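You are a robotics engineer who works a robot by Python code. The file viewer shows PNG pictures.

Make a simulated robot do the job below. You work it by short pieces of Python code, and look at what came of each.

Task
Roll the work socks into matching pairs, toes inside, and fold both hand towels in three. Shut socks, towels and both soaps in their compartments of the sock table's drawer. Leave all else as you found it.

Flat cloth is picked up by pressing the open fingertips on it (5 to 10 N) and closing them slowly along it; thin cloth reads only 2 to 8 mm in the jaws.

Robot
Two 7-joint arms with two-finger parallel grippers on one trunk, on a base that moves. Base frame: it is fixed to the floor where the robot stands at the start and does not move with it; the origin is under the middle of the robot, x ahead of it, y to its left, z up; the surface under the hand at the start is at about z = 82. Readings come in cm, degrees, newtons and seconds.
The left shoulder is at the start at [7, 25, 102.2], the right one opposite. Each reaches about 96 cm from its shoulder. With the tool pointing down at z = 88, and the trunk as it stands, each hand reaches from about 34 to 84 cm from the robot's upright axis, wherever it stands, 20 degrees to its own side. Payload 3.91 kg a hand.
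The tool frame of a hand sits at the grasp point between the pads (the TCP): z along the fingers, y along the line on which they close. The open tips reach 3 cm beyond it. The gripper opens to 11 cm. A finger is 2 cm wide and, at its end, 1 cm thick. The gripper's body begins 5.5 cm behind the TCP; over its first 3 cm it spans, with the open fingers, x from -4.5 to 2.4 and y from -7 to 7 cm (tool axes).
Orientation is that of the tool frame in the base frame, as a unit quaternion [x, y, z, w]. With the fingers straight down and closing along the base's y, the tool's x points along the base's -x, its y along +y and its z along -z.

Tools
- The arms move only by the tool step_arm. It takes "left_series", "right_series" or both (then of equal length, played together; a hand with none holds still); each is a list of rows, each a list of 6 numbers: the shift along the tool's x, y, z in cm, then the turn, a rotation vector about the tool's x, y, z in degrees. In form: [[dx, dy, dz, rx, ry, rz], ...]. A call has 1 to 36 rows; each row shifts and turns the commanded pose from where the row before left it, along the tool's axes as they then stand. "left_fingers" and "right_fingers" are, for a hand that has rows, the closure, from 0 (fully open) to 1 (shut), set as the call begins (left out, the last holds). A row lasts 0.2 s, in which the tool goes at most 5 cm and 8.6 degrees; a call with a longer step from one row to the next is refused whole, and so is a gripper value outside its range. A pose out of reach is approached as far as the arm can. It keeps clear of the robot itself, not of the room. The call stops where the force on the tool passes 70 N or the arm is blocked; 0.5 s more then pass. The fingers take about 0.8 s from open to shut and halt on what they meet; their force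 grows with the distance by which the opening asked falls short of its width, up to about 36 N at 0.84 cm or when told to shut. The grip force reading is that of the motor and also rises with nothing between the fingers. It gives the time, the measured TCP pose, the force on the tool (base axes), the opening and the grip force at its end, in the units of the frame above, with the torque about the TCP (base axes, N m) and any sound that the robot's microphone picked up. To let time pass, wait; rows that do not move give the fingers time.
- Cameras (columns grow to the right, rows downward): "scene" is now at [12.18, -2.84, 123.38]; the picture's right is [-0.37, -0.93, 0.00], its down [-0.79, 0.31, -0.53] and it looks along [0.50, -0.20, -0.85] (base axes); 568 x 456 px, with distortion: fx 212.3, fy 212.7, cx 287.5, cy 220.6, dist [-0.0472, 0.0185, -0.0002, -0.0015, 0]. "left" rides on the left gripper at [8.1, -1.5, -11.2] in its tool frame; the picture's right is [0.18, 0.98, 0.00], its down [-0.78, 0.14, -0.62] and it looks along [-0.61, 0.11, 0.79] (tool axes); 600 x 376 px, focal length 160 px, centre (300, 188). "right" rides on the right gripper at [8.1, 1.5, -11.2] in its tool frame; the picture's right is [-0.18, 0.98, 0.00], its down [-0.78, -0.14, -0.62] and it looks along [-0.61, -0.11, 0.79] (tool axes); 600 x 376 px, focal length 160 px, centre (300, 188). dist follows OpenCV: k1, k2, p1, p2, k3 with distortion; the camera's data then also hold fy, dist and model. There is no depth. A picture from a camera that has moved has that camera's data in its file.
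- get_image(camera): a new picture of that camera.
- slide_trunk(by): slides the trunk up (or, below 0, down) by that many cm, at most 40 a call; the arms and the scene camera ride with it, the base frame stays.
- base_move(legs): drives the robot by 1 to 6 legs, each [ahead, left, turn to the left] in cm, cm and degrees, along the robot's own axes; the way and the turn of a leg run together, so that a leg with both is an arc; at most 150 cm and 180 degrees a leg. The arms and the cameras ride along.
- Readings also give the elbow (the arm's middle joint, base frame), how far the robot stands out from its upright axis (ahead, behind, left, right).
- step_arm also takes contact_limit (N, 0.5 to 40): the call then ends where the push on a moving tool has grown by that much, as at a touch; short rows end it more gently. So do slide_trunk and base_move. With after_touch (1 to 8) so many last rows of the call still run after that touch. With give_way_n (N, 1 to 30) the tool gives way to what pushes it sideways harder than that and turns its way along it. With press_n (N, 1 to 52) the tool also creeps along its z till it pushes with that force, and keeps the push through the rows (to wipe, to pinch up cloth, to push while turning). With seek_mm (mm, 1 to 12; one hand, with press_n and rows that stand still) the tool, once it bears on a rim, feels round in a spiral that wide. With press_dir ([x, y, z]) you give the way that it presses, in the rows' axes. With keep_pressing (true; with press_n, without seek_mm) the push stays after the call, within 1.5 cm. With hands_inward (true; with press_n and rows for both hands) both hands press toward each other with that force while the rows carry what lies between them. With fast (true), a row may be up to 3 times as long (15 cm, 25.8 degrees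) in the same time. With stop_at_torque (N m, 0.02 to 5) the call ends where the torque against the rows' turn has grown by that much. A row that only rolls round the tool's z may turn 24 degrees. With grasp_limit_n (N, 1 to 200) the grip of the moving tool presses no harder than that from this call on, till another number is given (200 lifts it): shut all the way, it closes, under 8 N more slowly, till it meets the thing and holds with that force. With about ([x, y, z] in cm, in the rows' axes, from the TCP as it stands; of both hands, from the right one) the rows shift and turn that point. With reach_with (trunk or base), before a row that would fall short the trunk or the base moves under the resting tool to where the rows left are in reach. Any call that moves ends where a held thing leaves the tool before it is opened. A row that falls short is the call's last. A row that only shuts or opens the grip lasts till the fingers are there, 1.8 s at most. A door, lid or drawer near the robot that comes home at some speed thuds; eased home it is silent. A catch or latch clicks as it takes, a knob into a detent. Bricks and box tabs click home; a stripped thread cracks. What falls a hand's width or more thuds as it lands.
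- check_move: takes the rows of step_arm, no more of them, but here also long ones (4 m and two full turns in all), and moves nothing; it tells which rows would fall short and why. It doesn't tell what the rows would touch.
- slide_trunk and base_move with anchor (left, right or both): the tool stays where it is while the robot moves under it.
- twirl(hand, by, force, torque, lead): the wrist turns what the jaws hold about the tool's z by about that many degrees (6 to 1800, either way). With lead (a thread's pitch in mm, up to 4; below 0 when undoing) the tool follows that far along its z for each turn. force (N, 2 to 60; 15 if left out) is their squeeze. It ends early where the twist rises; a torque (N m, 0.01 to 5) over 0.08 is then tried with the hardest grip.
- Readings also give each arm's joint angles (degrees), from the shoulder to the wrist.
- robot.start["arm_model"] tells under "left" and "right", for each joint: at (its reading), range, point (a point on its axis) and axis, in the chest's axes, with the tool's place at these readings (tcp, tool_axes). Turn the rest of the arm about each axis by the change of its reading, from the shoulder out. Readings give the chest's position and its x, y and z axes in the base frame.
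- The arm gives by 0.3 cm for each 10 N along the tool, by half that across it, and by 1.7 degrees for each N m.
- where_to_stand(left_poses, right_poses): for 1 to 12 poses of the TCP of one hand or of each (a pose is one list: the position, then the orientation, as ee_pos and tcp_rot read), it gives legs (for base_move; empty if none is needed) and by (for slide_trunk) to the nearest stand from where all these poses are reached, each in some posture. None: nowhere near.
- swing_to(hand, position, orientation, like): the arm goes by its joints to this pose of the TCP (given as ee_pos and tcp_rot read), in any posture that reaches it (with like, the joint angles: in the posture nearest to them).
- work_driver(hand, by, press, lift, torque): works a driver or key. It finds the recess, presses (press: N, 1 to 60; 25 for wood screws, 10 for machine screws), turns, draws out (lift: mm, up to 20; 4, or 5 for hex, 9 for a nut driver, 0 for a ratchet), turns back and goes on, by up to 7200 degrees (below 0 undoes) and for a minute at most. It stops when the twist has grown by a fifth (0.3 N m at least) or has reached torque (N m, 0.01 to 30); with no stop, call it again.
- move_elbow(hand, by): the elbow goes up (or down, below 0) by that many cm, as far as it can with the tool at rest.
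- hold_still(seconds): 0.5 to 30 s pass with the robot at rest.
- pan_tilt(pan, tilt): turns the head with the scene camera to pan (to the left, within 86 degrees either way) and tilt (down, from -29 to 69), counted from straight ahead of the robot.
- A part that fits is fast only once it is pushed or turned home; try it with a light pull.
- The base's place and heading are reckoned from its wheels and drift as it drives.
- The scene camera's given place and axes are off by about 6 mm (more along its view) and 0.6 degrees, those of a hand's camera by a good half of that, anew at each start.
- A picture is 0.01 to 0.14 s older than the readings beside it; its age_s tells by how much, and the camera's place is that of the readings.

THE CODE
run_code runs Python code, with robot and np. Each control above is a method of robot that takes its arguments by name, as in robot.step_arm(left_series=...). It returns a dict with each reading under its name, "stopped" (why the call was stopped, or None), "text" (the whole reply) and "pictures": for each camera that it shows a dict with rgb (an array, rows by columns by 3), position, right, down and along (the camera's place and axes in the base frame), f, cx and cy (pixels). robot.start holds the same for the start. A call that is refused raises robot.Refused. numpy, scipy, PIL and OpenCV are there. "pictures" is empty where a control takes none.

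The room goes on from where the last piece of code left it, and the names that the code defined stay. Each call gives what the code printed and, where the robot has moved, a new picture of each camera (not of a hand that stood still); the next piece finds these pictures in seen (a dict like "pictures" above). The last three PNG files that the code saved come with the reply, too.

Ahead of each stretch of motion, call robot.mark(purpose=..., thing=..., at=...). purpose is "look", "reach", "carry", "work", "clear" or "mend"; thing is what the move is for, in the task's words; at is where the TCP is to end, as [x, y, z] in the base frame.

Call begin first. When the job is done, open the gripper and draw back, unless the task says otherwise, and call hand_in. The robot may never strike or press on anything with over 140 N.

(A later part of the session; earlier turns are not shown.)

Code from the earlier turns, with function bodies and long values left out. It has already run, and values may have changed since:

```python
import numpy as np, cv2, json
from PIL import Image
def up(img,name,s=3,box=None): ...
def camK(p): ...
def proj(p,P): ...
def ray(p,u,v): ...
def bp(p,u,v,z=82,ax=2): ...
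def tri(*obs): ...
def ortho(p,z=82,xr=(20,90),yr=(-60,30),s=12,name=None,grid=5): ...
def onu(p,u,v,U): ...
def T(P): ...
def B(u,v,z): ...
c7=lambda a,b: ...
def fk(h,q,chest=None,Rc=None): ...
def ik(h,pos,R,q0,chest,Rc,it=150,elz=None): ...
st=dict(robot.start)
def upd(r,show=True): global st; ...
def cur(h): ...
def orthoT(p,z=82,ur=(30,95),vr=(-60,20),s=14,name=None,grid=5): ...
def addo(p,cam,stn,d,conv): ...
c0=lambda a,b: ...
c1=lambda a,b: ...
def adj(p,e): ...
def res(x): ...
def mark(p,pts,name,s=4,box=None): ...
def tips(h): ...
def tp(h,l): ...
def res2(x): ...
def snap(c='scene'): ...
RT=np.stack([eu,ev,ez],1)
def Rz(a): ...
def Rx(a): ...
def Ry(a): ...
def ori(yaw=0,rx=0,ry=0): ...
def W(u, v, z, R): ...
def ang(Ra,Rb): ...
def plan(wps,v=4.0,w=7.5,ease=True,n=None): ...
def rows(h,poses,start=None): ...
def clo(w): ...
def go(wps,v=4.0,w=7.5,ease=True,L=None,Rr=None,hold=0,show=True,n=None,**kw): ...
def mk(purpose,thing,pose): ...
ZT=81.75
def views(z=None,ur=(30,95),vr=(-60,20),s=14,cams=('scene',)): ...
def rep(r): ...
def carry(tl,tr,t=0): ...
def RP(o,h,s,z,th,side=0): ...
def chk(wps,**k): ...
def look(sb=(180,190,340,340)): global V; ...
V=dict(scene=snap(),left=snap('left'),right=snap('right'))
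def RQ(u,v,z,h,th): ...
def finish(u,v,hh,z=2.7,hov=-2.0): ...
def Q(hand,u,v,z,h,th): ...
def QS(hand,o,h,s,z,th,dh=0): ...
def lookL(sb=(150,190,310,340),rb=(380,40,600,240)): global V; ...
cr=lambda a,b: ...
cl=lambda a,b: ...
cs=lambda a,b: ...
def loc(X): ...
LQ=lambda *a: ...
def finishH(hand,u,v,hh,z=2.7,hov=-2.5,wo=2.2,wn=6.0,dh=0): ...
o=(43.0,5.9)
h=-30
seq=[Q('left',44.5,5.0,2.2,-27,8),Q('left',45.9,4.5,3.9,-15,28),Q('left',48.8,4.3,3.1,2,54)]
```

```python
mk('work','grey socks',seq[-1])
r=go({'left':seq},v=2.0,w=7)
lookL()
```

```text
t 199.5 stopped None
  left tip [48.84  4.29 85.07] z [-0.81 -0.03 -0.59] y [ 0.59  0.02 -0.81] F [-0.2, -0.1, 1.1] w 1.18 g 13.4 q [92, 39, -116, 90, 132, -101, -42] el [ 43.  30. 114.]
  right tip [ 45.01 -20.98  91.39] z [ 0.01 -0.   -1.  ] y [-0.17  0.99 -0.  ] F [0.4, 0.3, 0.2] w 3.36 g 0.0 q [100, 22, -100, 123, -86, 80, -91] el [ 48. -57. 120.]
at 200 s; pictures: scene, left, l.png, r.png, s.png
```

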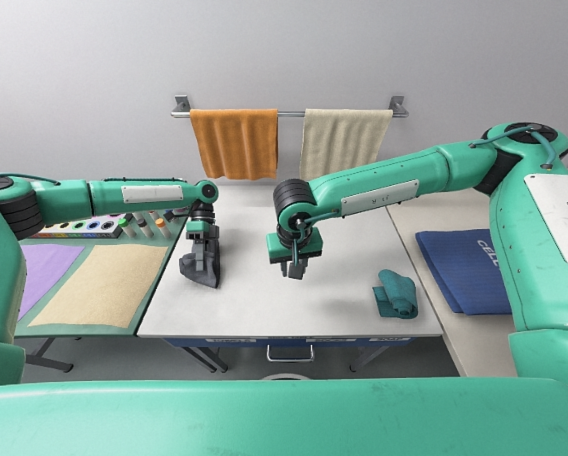

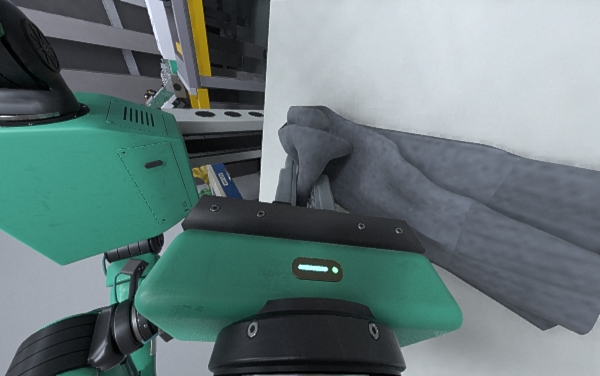

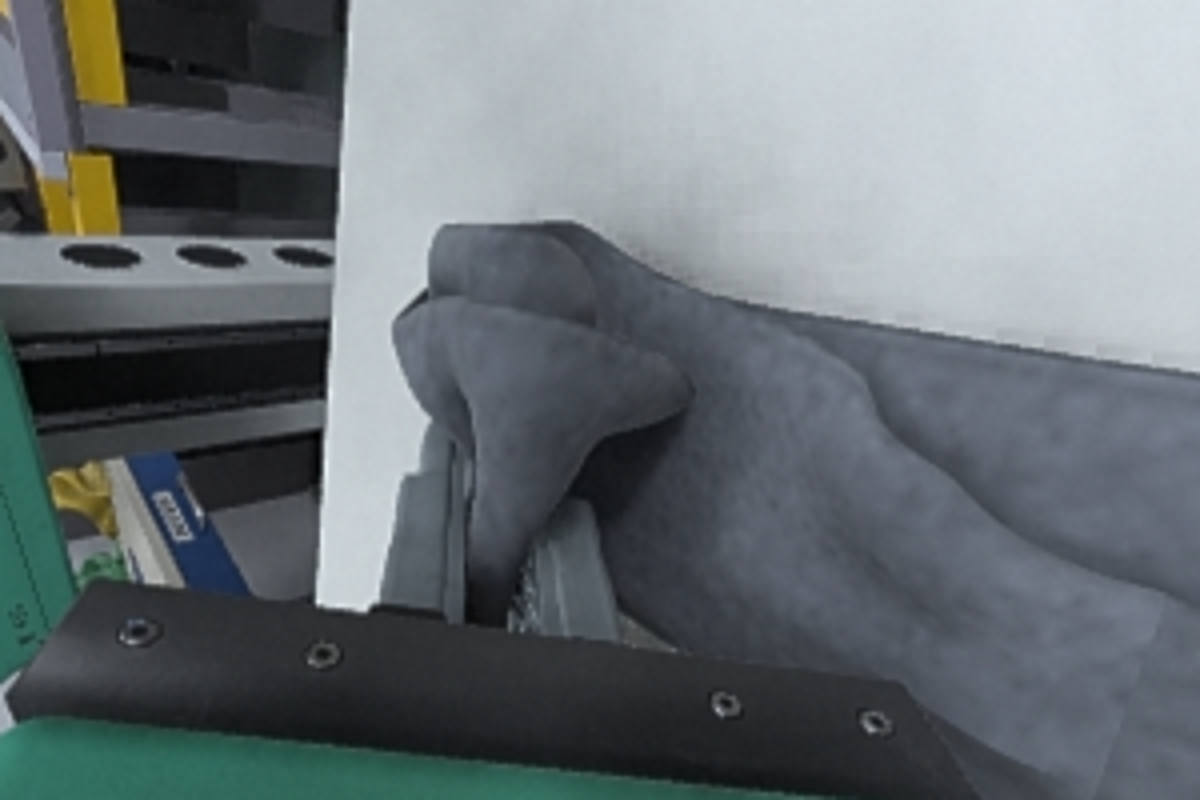

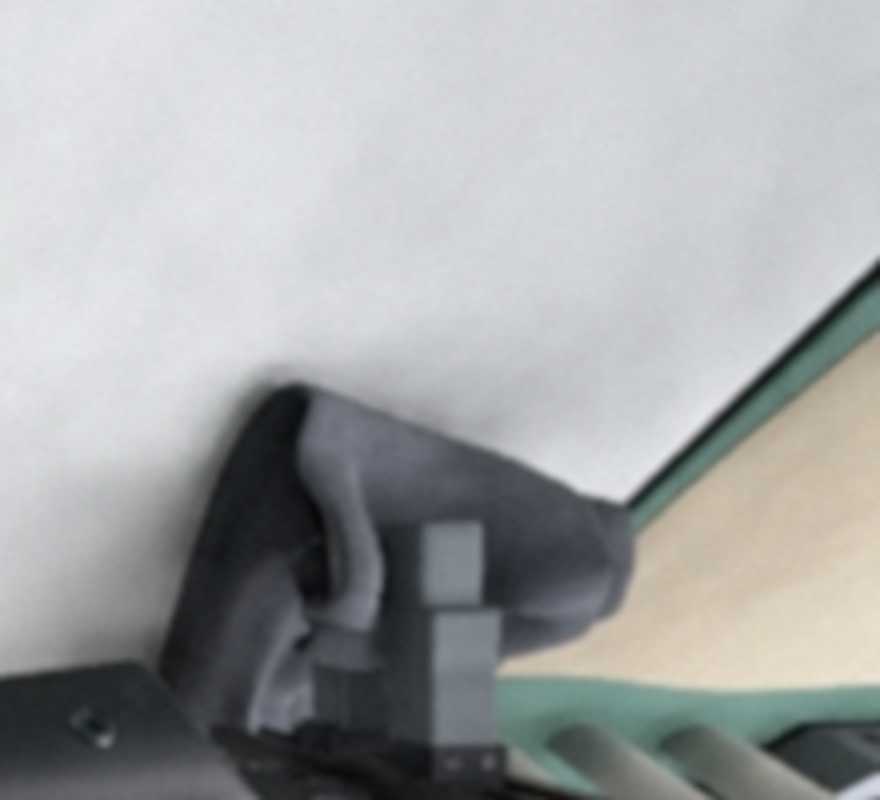

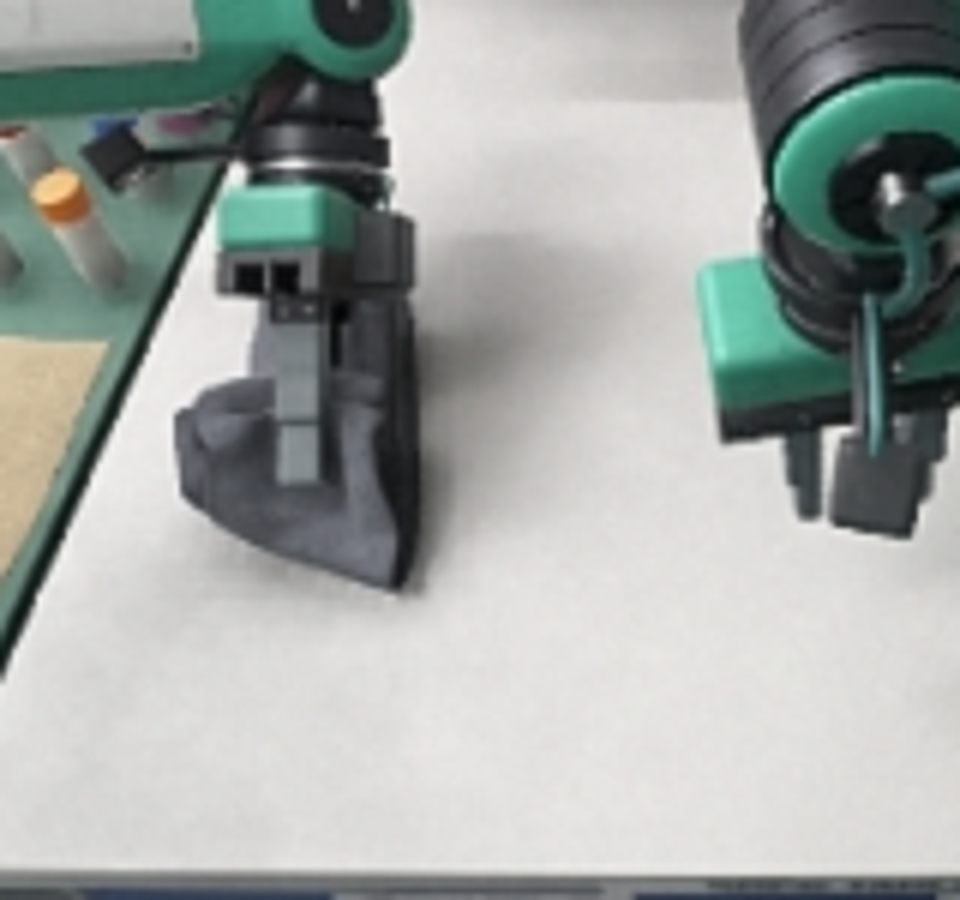

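```python
orthoT(V['scene'],ZT+0.6,(36,72),(-8,20),28,'o1.png',2)
orthoT(V['left'],ZT+0.6,(36,72),(-8,20),28,'o2.png',2)
orthoT(V['right'],ZT+0.6,(36,72),(-8,20),28,'o3.png',2)
```

```text
at 200 s; pictures: o1.png, o2.png, o3.png
```

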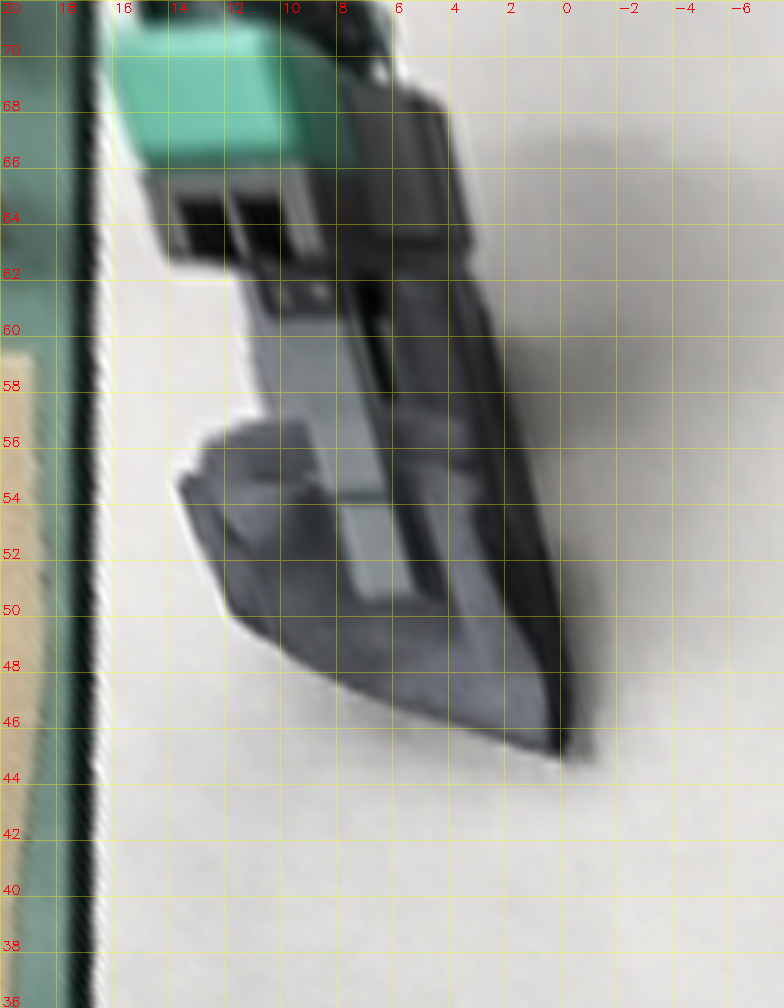

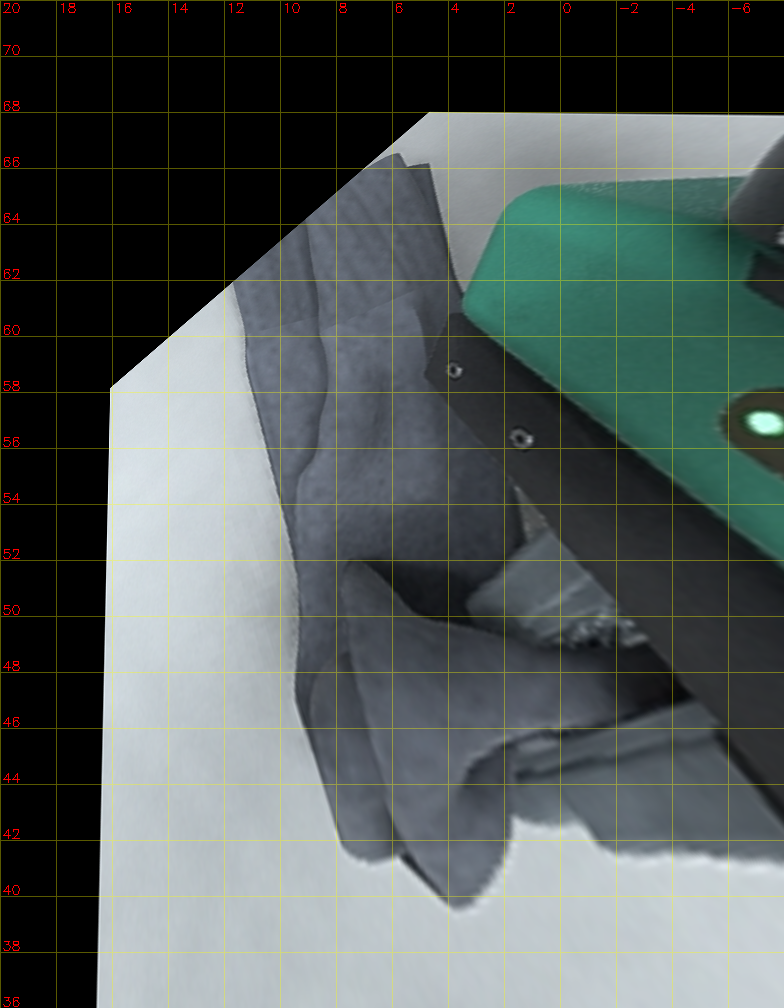

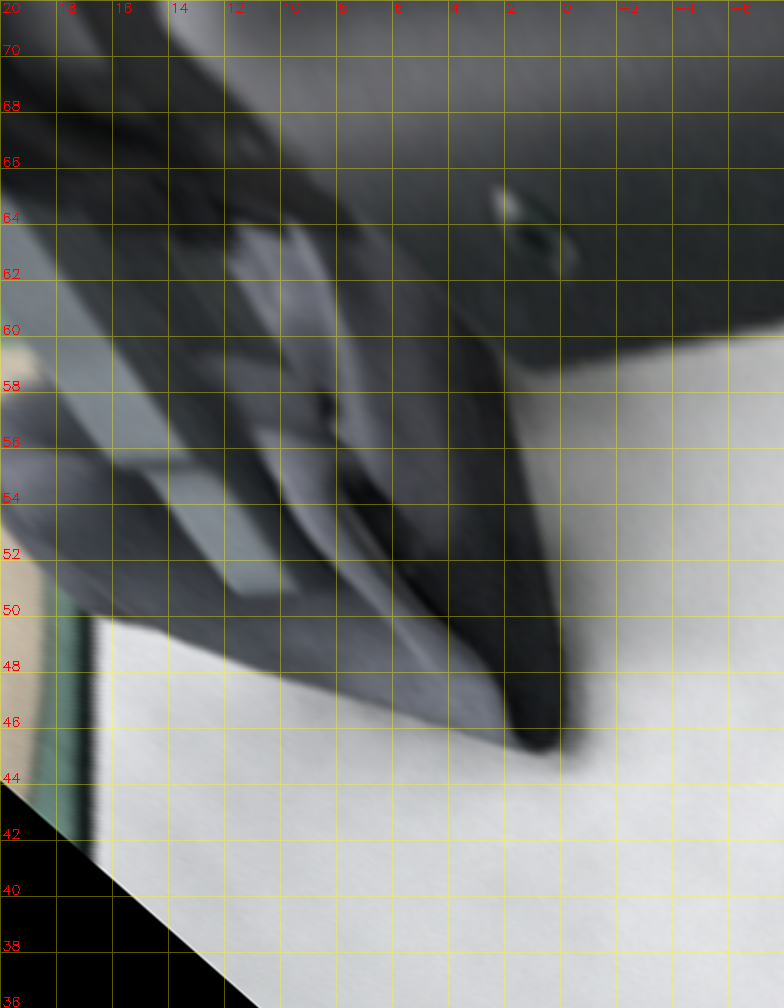

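```python
seq=[Q('left',46,2.9,2.9,11,54),Q('left',42.8,1.9,2.8,16,54)]
mk('work','grey socks',seq[-1])
r=go({'left':seq},v=1.6,w=6)
lookL((150,210,310,350),(380,20,600,220))
```

```text
t 201.1 stopped None
  left tip [42.72  1.99 84.81] z [-0.78 -0.22 -0.58] y [ 0.56  0.16 -0.81] F [0.2, -0.6, 1.1] w 1.18 g 13.0 q [91, 47, -116, 103, 136, -88, -30] el [ 40.  34. 114.]
  right tip [ 44.98 -20.97  91.4 ] z [ 0.01 -0.   -1.  ] y [-0.17  0.99 -0.  ] F [0.1, 0.2, 0.3] w 3.36 g 0.1 q [100, 22, -100, 123, -86, 80, -91] el [ 48. -57. 120.]
at 201 s; pictures: scene, left, l.png, r.png, s.png
```

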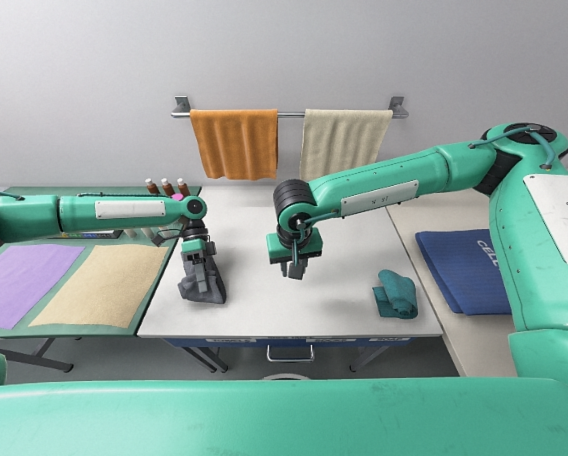

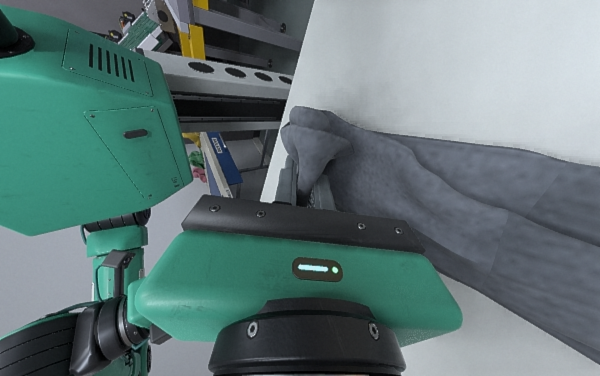

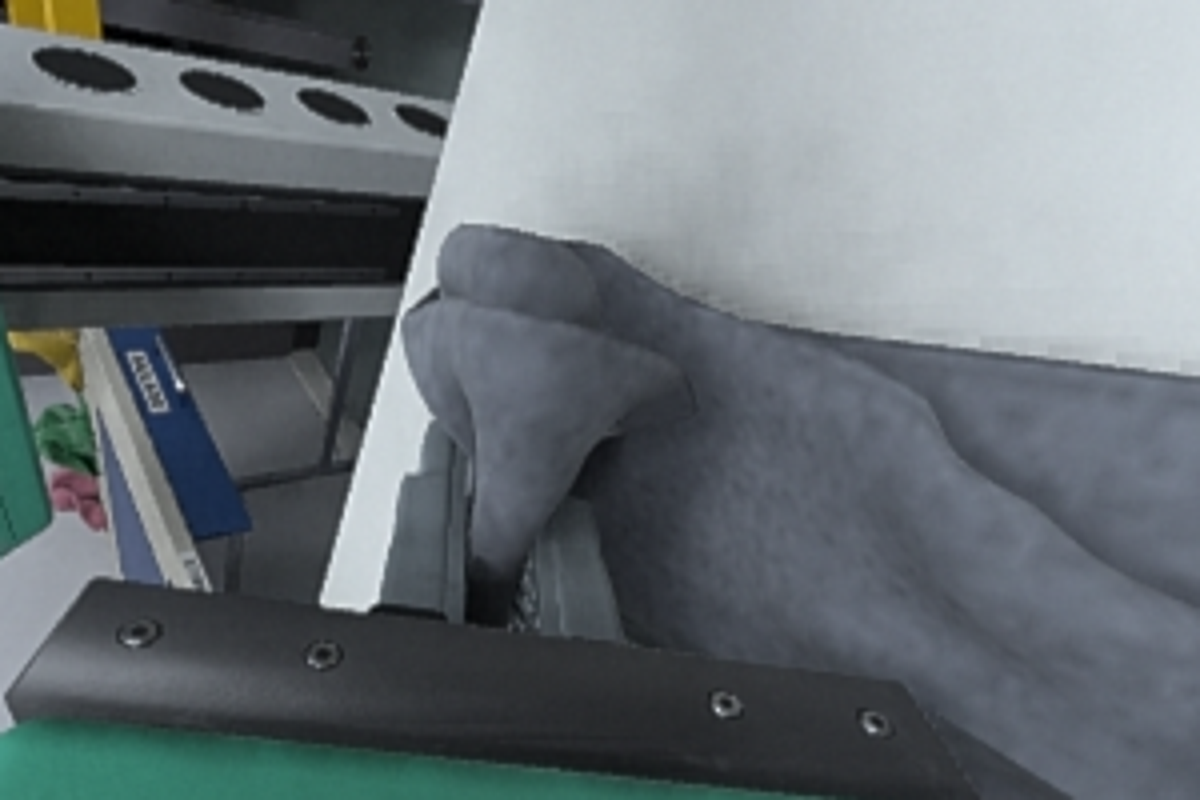

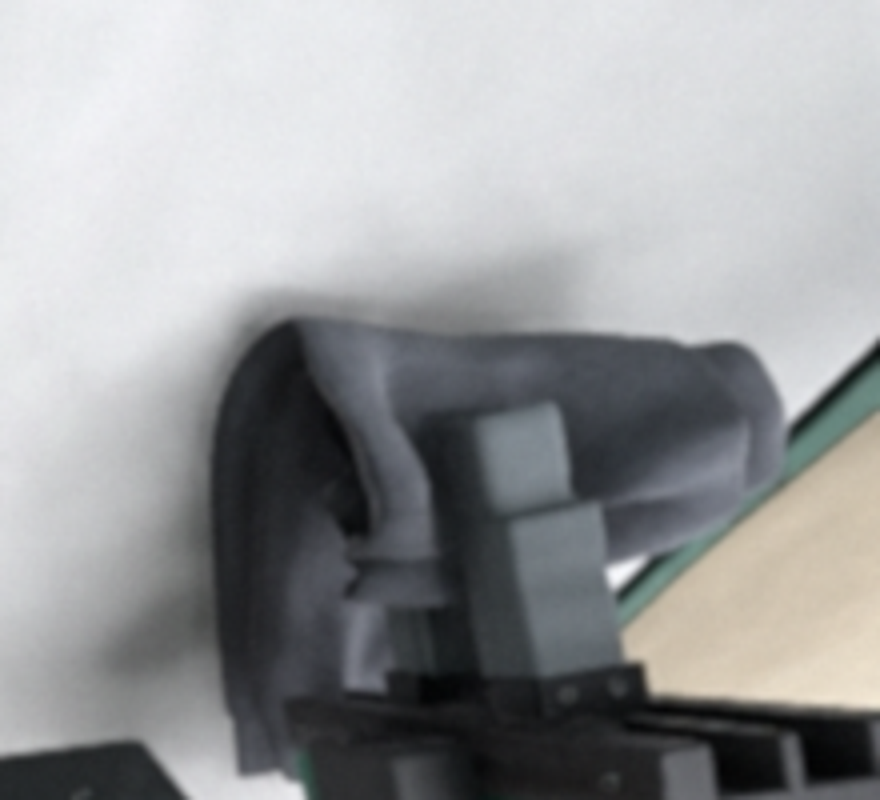

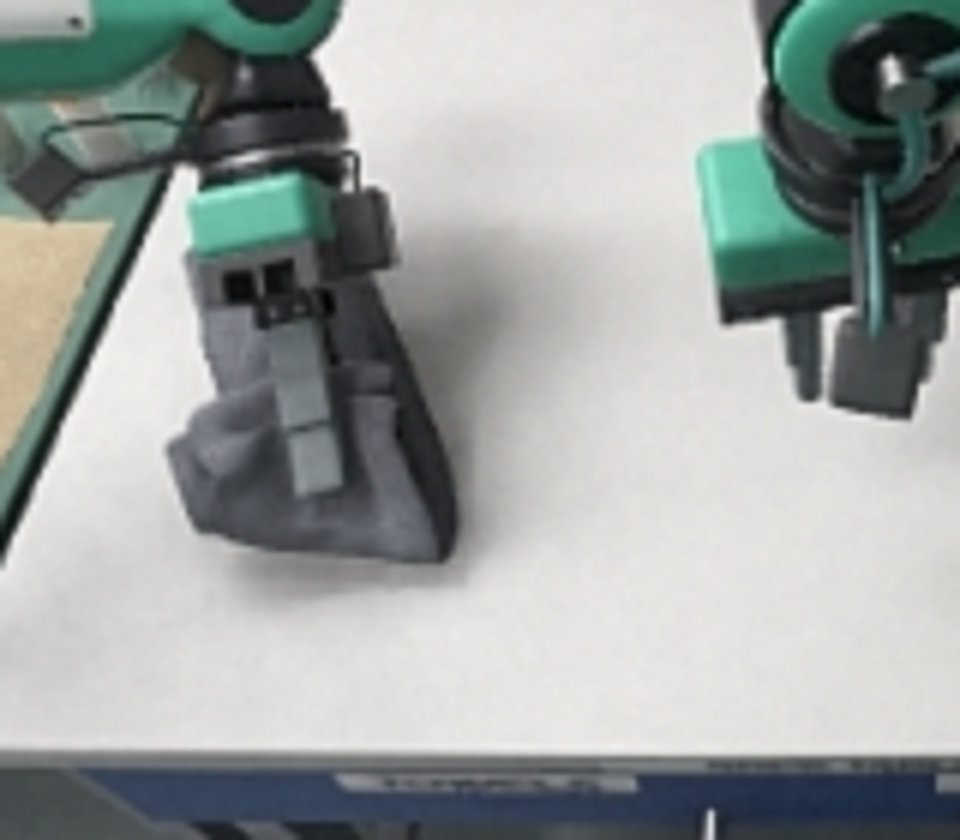

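```python
r=finishH('left',43.0,1.95,16,z=2.5,hov=0.5,wo=2.4,wn=7.0)
lookL((150,210,310,350),(380,20,600,220))
```

```text
t 205.4 stopped None
  left tip [43.51  2.1  89.11] z [ 0.13  0.04 -0.99] y [0.95 0.28 0.13] F [-0.4, 0.1, -0.5] w 6.99 g 0.0 q [112, 51, -120, 141, 81, -74, 15] el [ 36.  36. 123.]
  right tip [ 45.   -20.98  91.4 ] z [ 0.01 -0.   -1.  ] y [-0.17  0.99 -0.  ] F [0.0, 0.3, 0.1] w 3.36 g 0.0 q [100, 22, -100, 123, -86, 80, -91] el [ 48. -57. 120.]
at 205 s; pictures: scene, left, l.png, r.png, s.png
```

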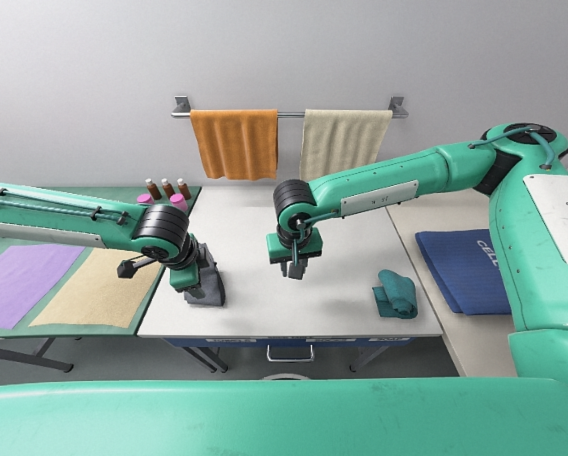

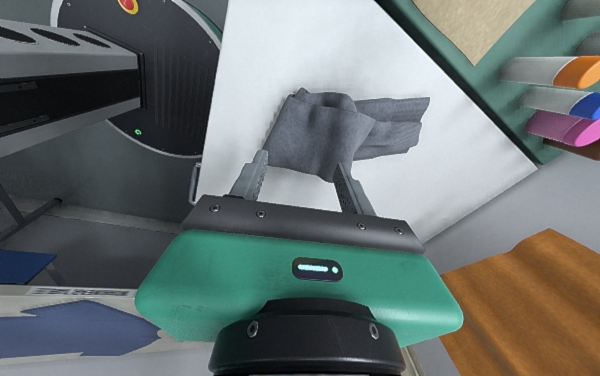

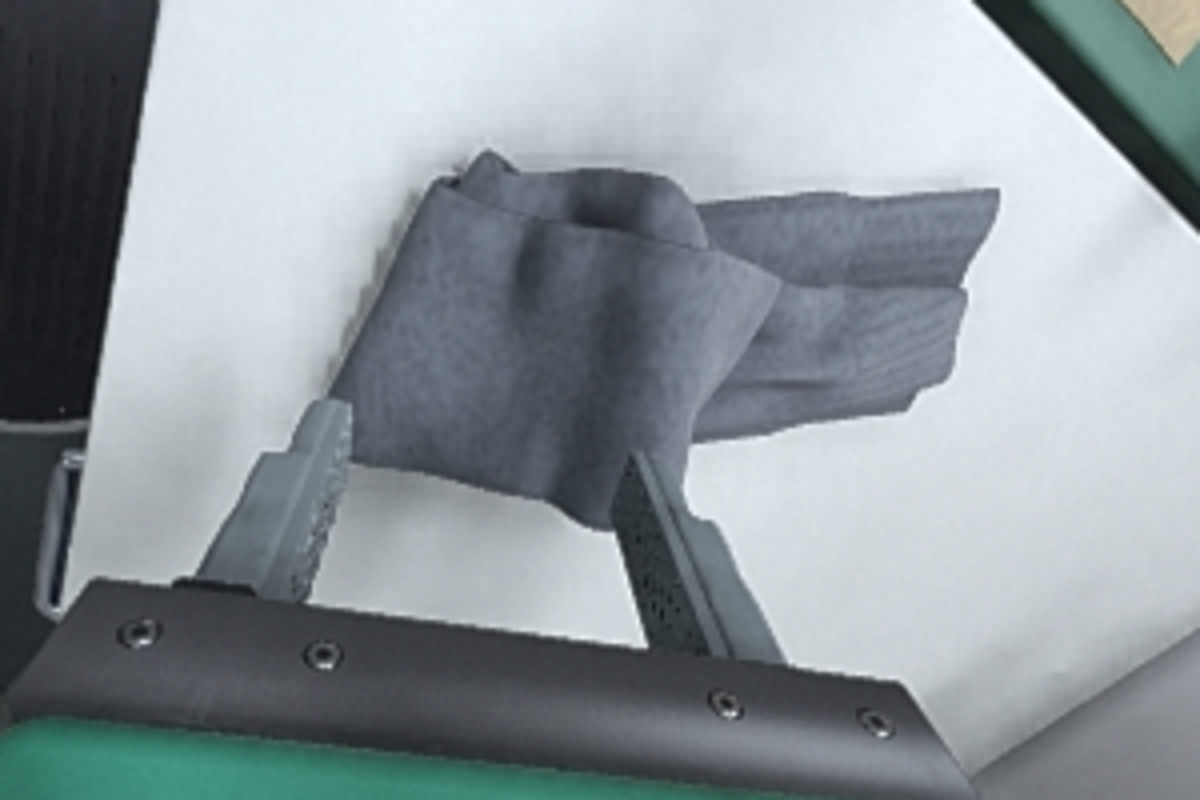

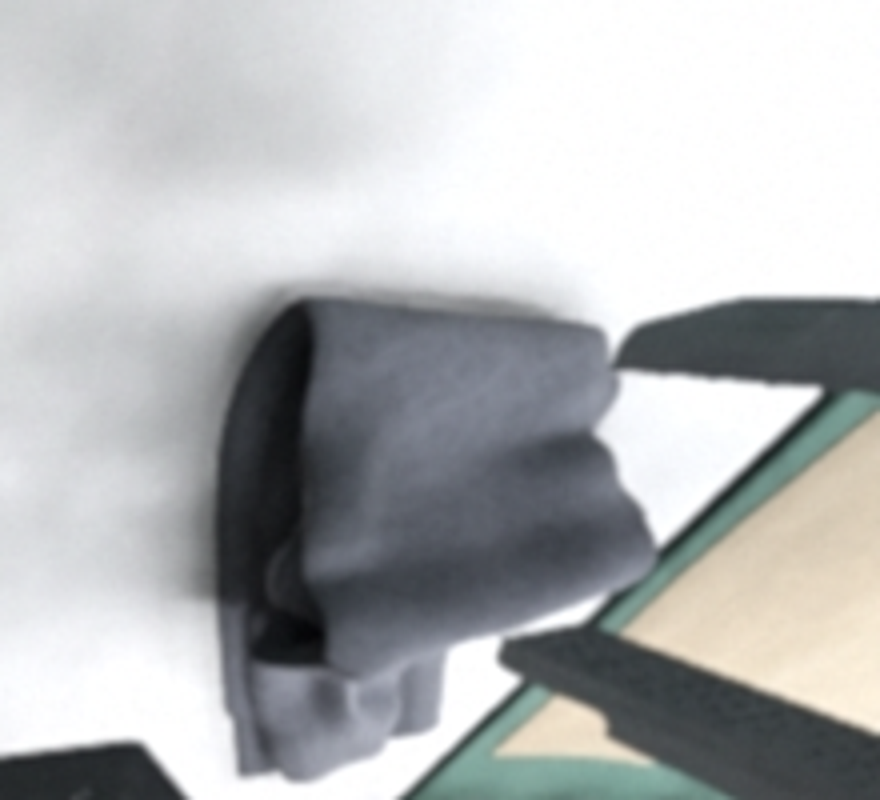

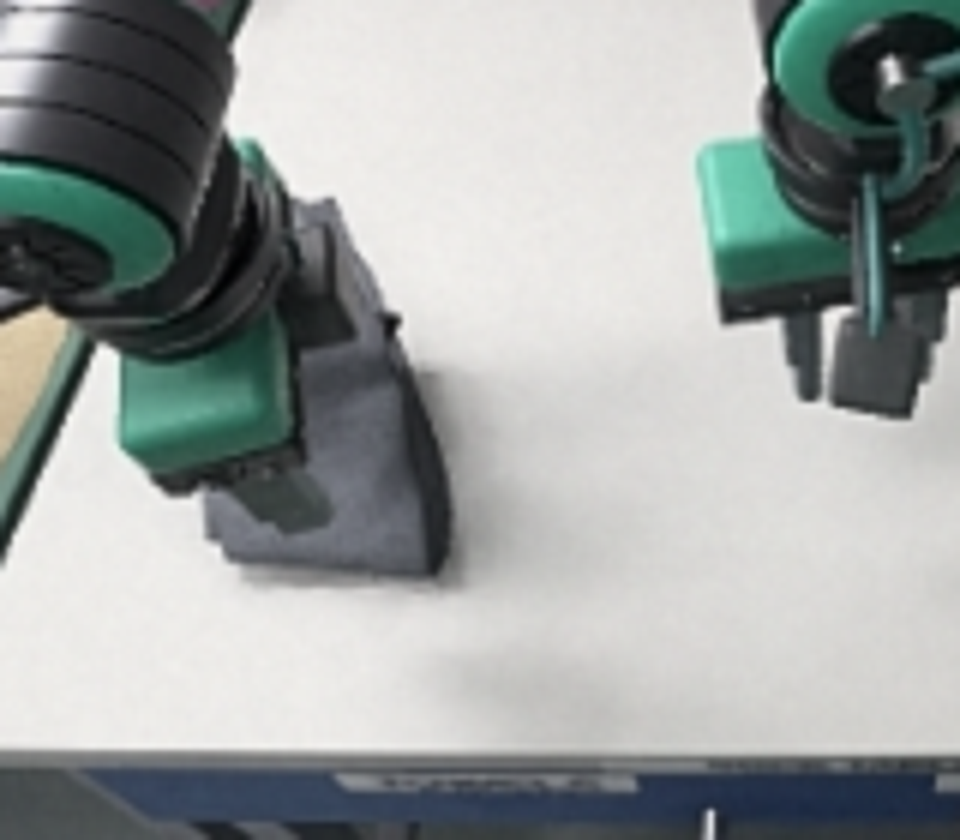

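```python
orthoT(V['left'],ZT+2.0,(34,66),(-8,16),28,'o2.png',2)
orthoT(V['scene'],ZT+2.0,(34,66),(-8,16),28,'o1.png',2)
# side view from the right camera on the plane of the roll's right end
def side(p,o,h,off,sr=(-4,22),zr=(-1,8),s=40,name='side.png'):
    ss=np.arange(sr[0],sr[1],1/s); zz=np.arange(zr[1],zr[0],-1/s)
    S,Zz=np.meshgrid(ss,zz); c,n=np.cos(np.radians(h)),np.sin(np.radians(h))
    U=o[0]+S*c-off*n; Vv=o[1]+S*n+off*c
    P=np.stack([U,Vv,ZT+Zz],-1).reshape(-1,3)@RT.T
    d=P-p['position']; x=d@p['right']/(d@p['along']); y=d@p['down']/(d@p['along'])
    im=cv2.remap(p['rgb'],(p['f']*x+p['cx']).reshape(S.shape).astype(np.float32),(p['f']*y+p['cy']).reshape(S.shape).astype(np.float32),cv2.INTER_CUBIC)
    im=np.ascontiguousarray((255*(im/255.)**0.6).astype(np.uint8))
    for k in range(int(sr[0]),int(sr[1]),2): X=int((k-sr[0])*s); cv2.line(im,(X,0),(X,8),(255,0,0),1); cv2.putText(im,str(k),(X+2,20),0,0.45,(255,0,0))
    for k in range(0,int(zr[1])): Y=int((zr[1]-k)*s); cv2.line(im,(0,Y),(8,Y),(255,0,0),1); cv2.putText(im,str(k),(10,Y+4),0,0.45,(255,0,0))
    Image.fromarray(im).save(name)
print(B(10,5,0),np.array([10,5,0])@RT.T)
side(V['right'],(40,1.0),16,-3.8)
```

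```text
[9.51593917 5.8691483  0.        ] [9.51593917 5.8691483  0.        ]
at 205 s; pictures: o2.png, o1.png, side.png
```

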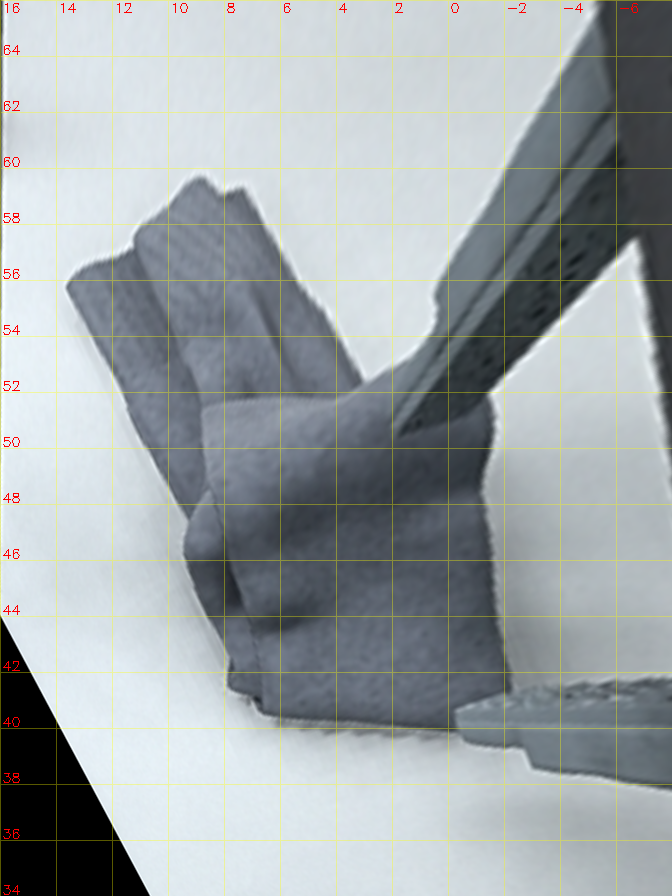

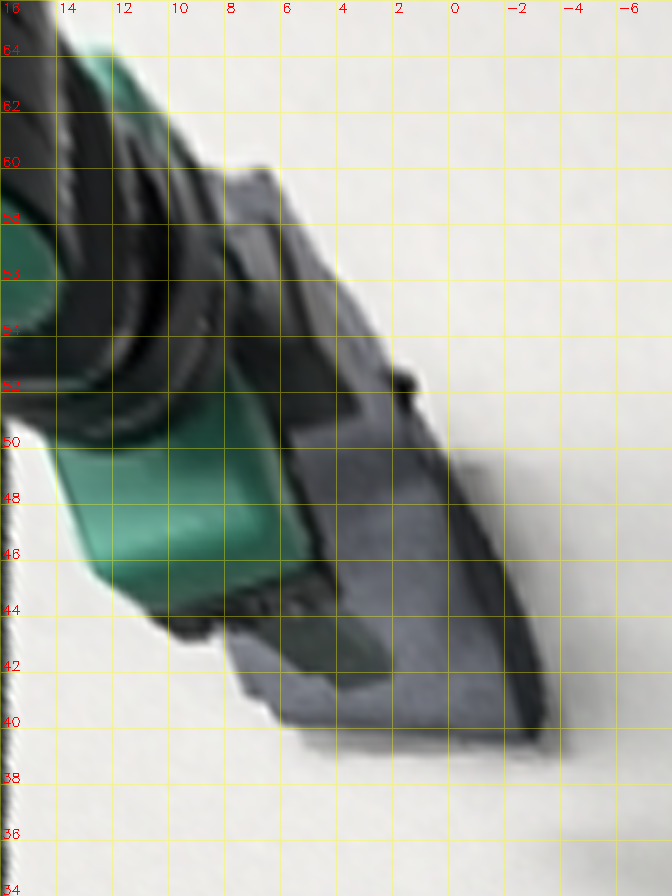

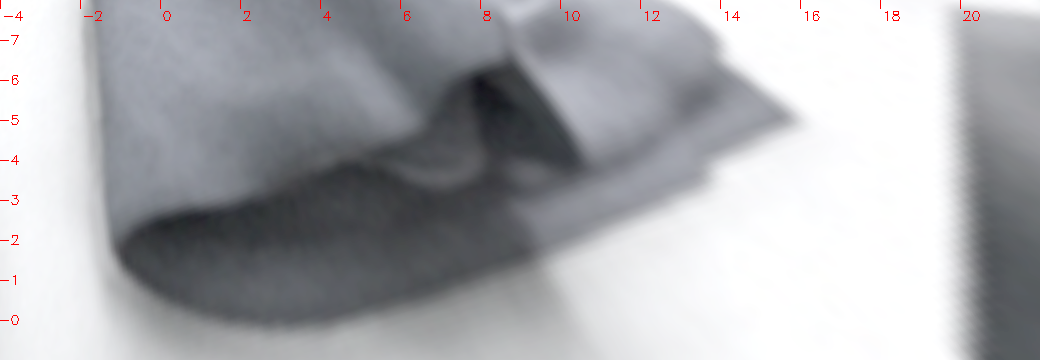

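```python
def avg(c,n=6):
    ps=[snap(c) for _ in range(n)]; p=dict(ps[-1]); p['rgb']=np.mean([q['rgb'].astype(float) for q in ps],0); return p
def enh(p,name,s,box,g=0.55,sharp=1.2):
    im=p['rgb'][box[1]:box[3],box[0]:box[2]].astype(np.float32)
    im=cv2.resize(im,None,fx=s,fy=s,interpolation=cv2.INTER_CUBIC)
    im=im+sharp*(im-cv2.GaussianBlur(im,(0,0),s*1.2))
    im=255*(np.clip(im,0,255)/255)**g
    Image.fromarray(im.astype(np.uint8)).save(name)
A={c:avg(c) for c in('left','right','scene')}
enh(A['right'],'r.png',8,(425,85,555,220)); enh(A['left'],'l.png',7,(255,75,440,190),0.8,0.5)
print(T(A['right']['position']),T(A['left']['position']))
```

```text
[ 36.97070505 -20.77358269 104.84469651] [ 37.95651453   8.76181561 103.04574353]
at 205 s; pictures: r.png, l.png
```

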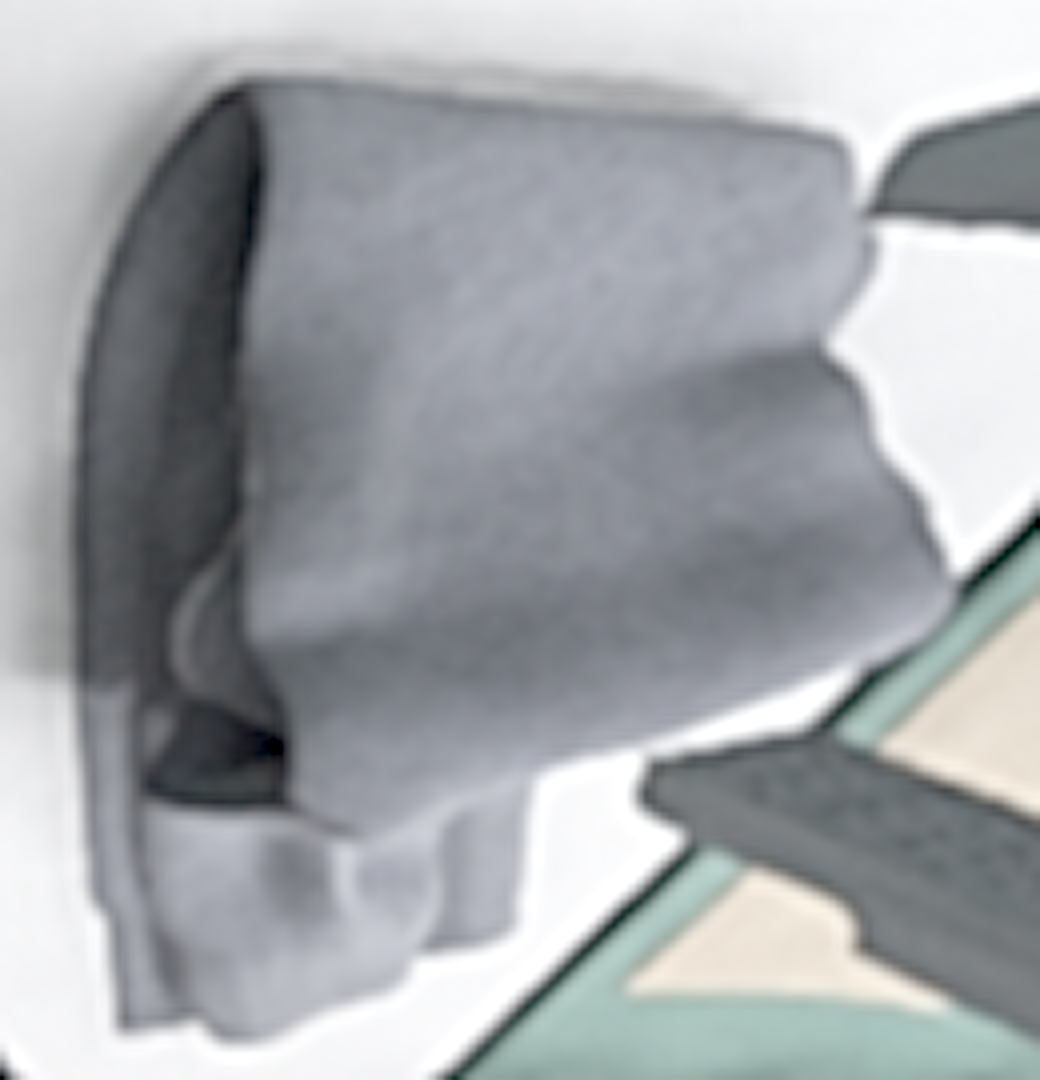

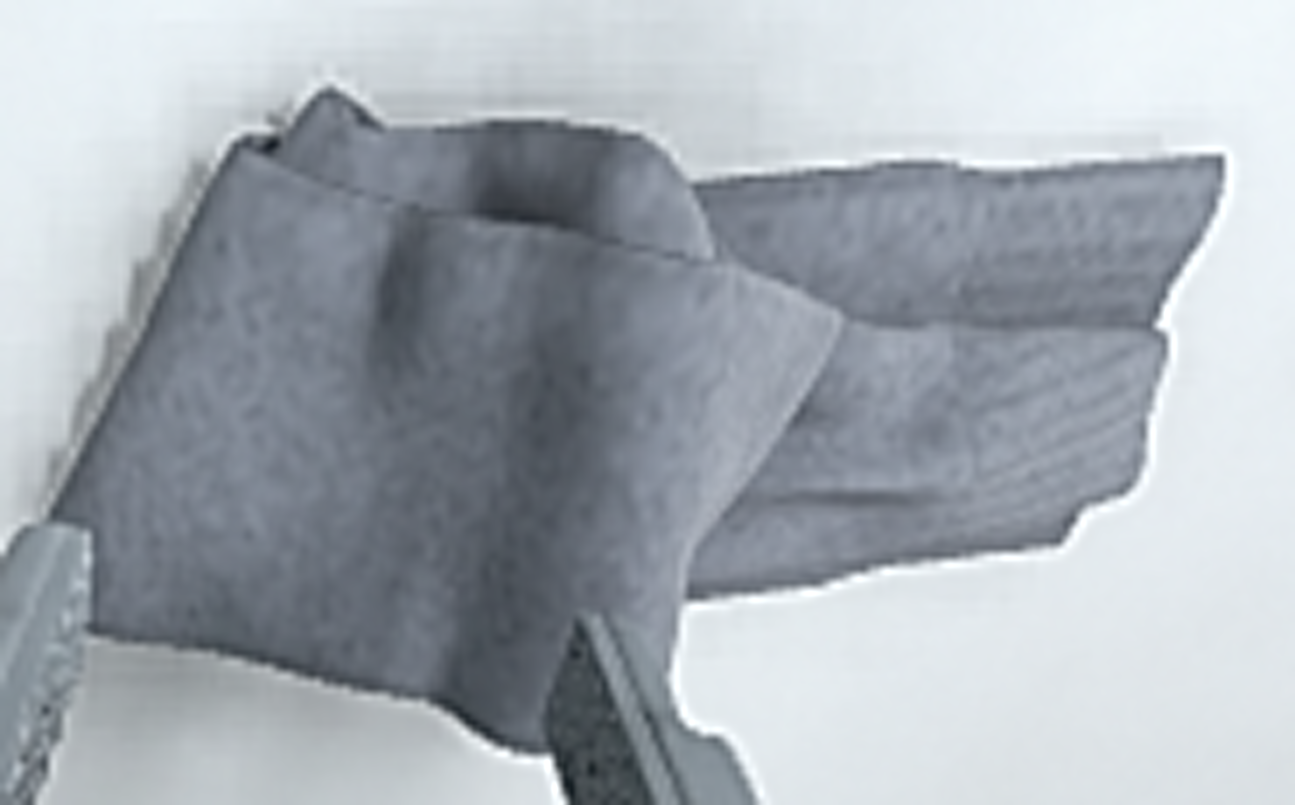

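```python
def tr2(a,b):
    x=tri((A['right'],425+a[0]/8-.5,85+a[1]/8-.5),(A['left'],255+b[0]/7-.5,75+b[1]/7-.5))
    return x
for nme,a,b in[('front-left',(950,590),(840,318)),('front-right',(350,838),(530,752)),('rear-left',(850,150),(240,145)),('dent-left',(825,345),(410,210)),('right kink',(255,640),(440,700))]:
    x=tr2(a,b); print(nme,x if isinstance(x,tuple) and False else (T(x[0]).round(1),x[1]) if isinstance(x,tuple) else T(x).round(1))
for nme,a,z in[('wall bottom',(145,790),0.7),('rear right',(245,88),1.5),('cuff r',(120,1030),0.3),('base right edge',(80,500),0.3),('inner curl',(175,640),1.5)]:
    print(nme,T(bp(A['right'],425+a[0]/8,85+a[1]/8,ZT+z)).round(1))
for nme,a,z in[('cuff left',(1222,158),0.3),('cuff right',(1062,542),0.3),('left edge',(700,185),0.3),('right edge',(690,598),0.3)]:
    print(nme,T(bp(A['left'],255+a[0]/7,75+a[1]/7,ZT+z)).round(1))
```

```text
front-left (array([47.1,  8.7, 87.8]), [1.14, 1.14])
front-right (array([49.2,  0.6, 88.3]), [0.75, 0.75])
rear-left (array([40.8,  6.6, 83.4]), [0.11, 0.11])
dent-left (array([43.3,  7. , 84.6]), [0.08, 0.08])
right kink (array([47.7,  0. , 85.9]), [0.1, 0.1])
wall bottom [53.5  3.8 82.4]
rear right [40.1 -2.6 83.2]
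cuff r [61.5  7.8 82. ]
base right edge [47.1 -0.7 82. ]
inner curl [49.4  1.6 83.2]
cuff left [57.5 14.1 82. ]
cuff right [61.3  7.2 82. ]
left edge [48.5  9.4 82. ]
right edge [53.8  2.6 82. ]
at 205 s; pictures: none, as the robot has not moved
```

```python
im=np.array(Image.open('l.png')); 
for a,col in[((950,590),(255,0,0)),((350,838),(0,160,0)),((290,800),(0,0,255)),((145,790),(255,0,255)),((915,500),(255,128,0))]:
    for z in np.arange(0,7.1,1):
        P=bp(A['right'],425+a[0]/8-.5,85+a[1]/8-.5,ZT+z); x,y=proj(A['left'],P); X,Y=int((x+.5-255)*7),int((y+.5-75)*7)
        cv2.circle(im,(X,Y),3,col,-1); cv2.putText(im,'%d'%z,(X+4,Y),0,0.5,col)
        if z in(0,2,4,6): print(a,z,T(P).round(1))
Image.fromarray(im).save('l2.png')
enh(A['scene'],'s.png',12,(175,235,240,315),0.7,0.8)
```

```text
(950, 590) 0.0 [49.  17.6 81.8]
(950, 590) 2.0 [48.  14.3 83.8]
(950, 590) 4.0 [46.9 10.9 85.8]
(950, 590) 6.0 [45.9  7.6 87.8]
(350, 838) 0.0 [55.3  9.8 81.8]
(350, 838) 2.0 [53.7  7.2 83.8]
(350, 838) 4.0 [52.1  4.5 85.8]
(350, 838) 6.0 [50.5  1.9 87.8]
(290, 800) 0.0 [54.2  7.8 81.8]
(290, 800) 2.0 [52.7  5.3 83.8]
(290, 800) 4.0 [51.2  2.9 85.8]
(290, 800) 6.0 [49.7  0.4 87.8]
(145, 790) 0.0 [54.   4.4 81.8]
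(145, 790) 2.0 [52.5  2.2 83.8]
(145, 790) 4.0 [51.   0.1 85.8]
(145, 790) 6.0 [49.5 -2.1 87.8]
(915, 500) 0.0 [47.1 15.2 81.8]
(915, 500) 2.0 [46.2 12.1 83.8]
(915, 500) 4.0 [45.4  9.  85.8]
(915, 500) 6.0 [44.5  5.8 87.8]
at 205 s; pictures: l2.png, s.png
```

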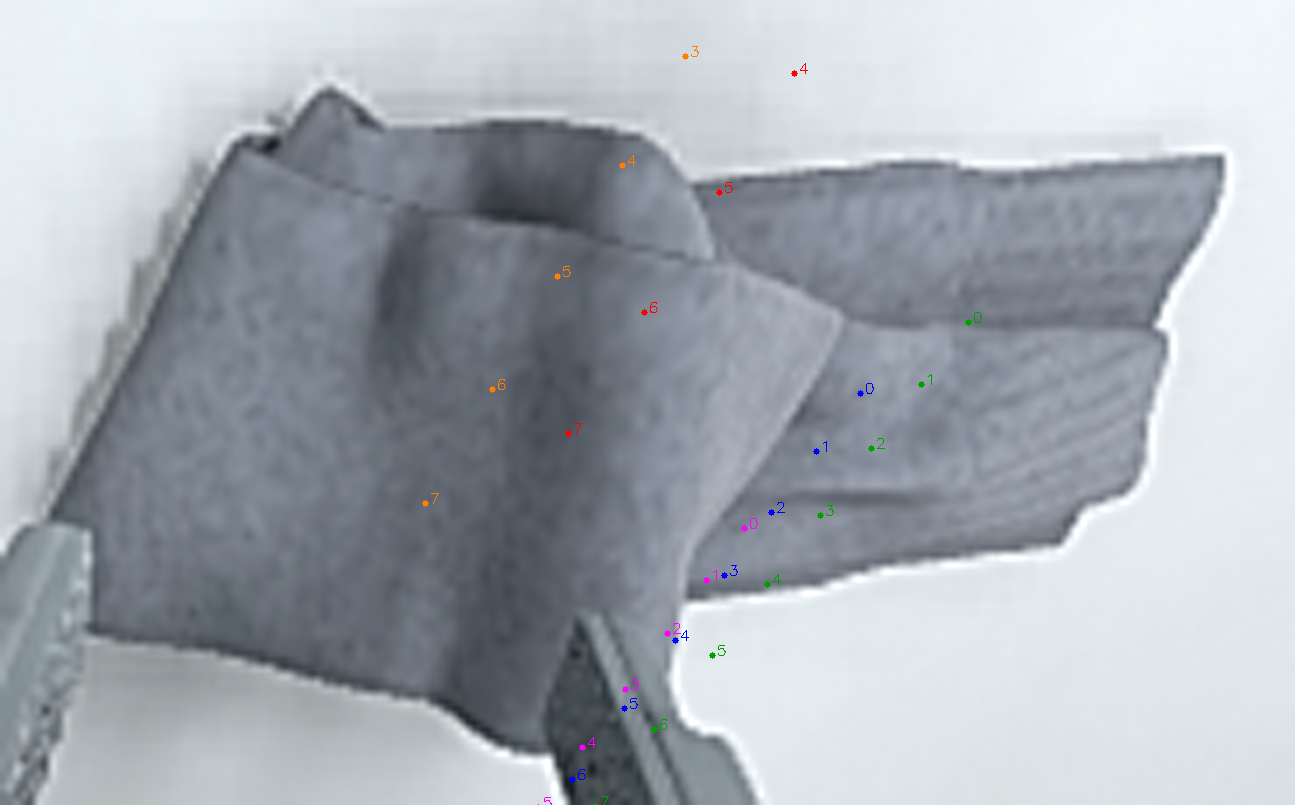

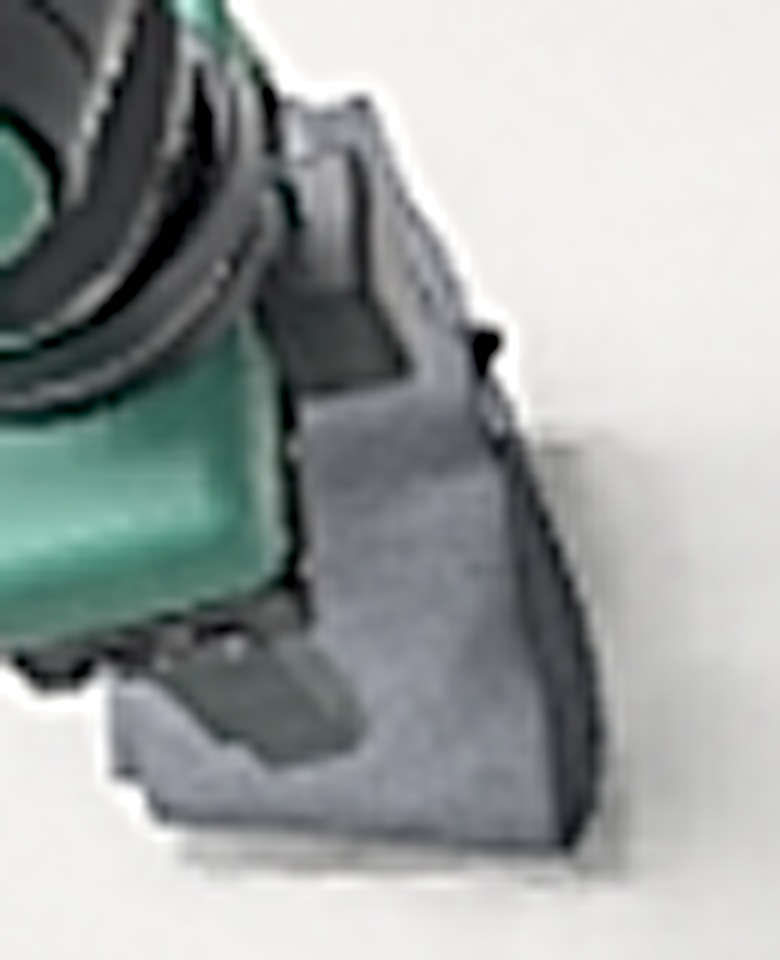

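```python
o=(48.3,4.4); h=20
seq=[QS('left',o,h,-0.3,7.0,-5),QS('left',o,h,0.6,5.0,-2),QS('left',o,h,0.6,2.0,0)]
mk('mend','grey socks',seq[-1])
r=go({'left':seq},v=2.0,L=8.2)
lookL((150,210,310,350),(380,20,600,220))
```

```text
t 207.2 stopped None
  left tip [48.86  4.55 84.03] z [ 0. -0. -1.] y [0.94 0.34 0.  ] F [-0.3, -0.1, -0.2] w 8.19 g 0.0 q [106, 52, -122, 127, 86, -69, 2] el [ 36.  37. 120.]
  right tip [ 44.98 -20.96  91.4 ] z [ 0.01 -0.   -1.  ] y [-0.17  0.99 -0.  ] F [0.0, 0.1, 0.3] w 3.36 g 0.0 q [100, 22, -100, 123, -86, 80, -91] el [ 48. -57. 120.]
at 207 s; pictures: scene, left, l.png, r.png, s.png
```

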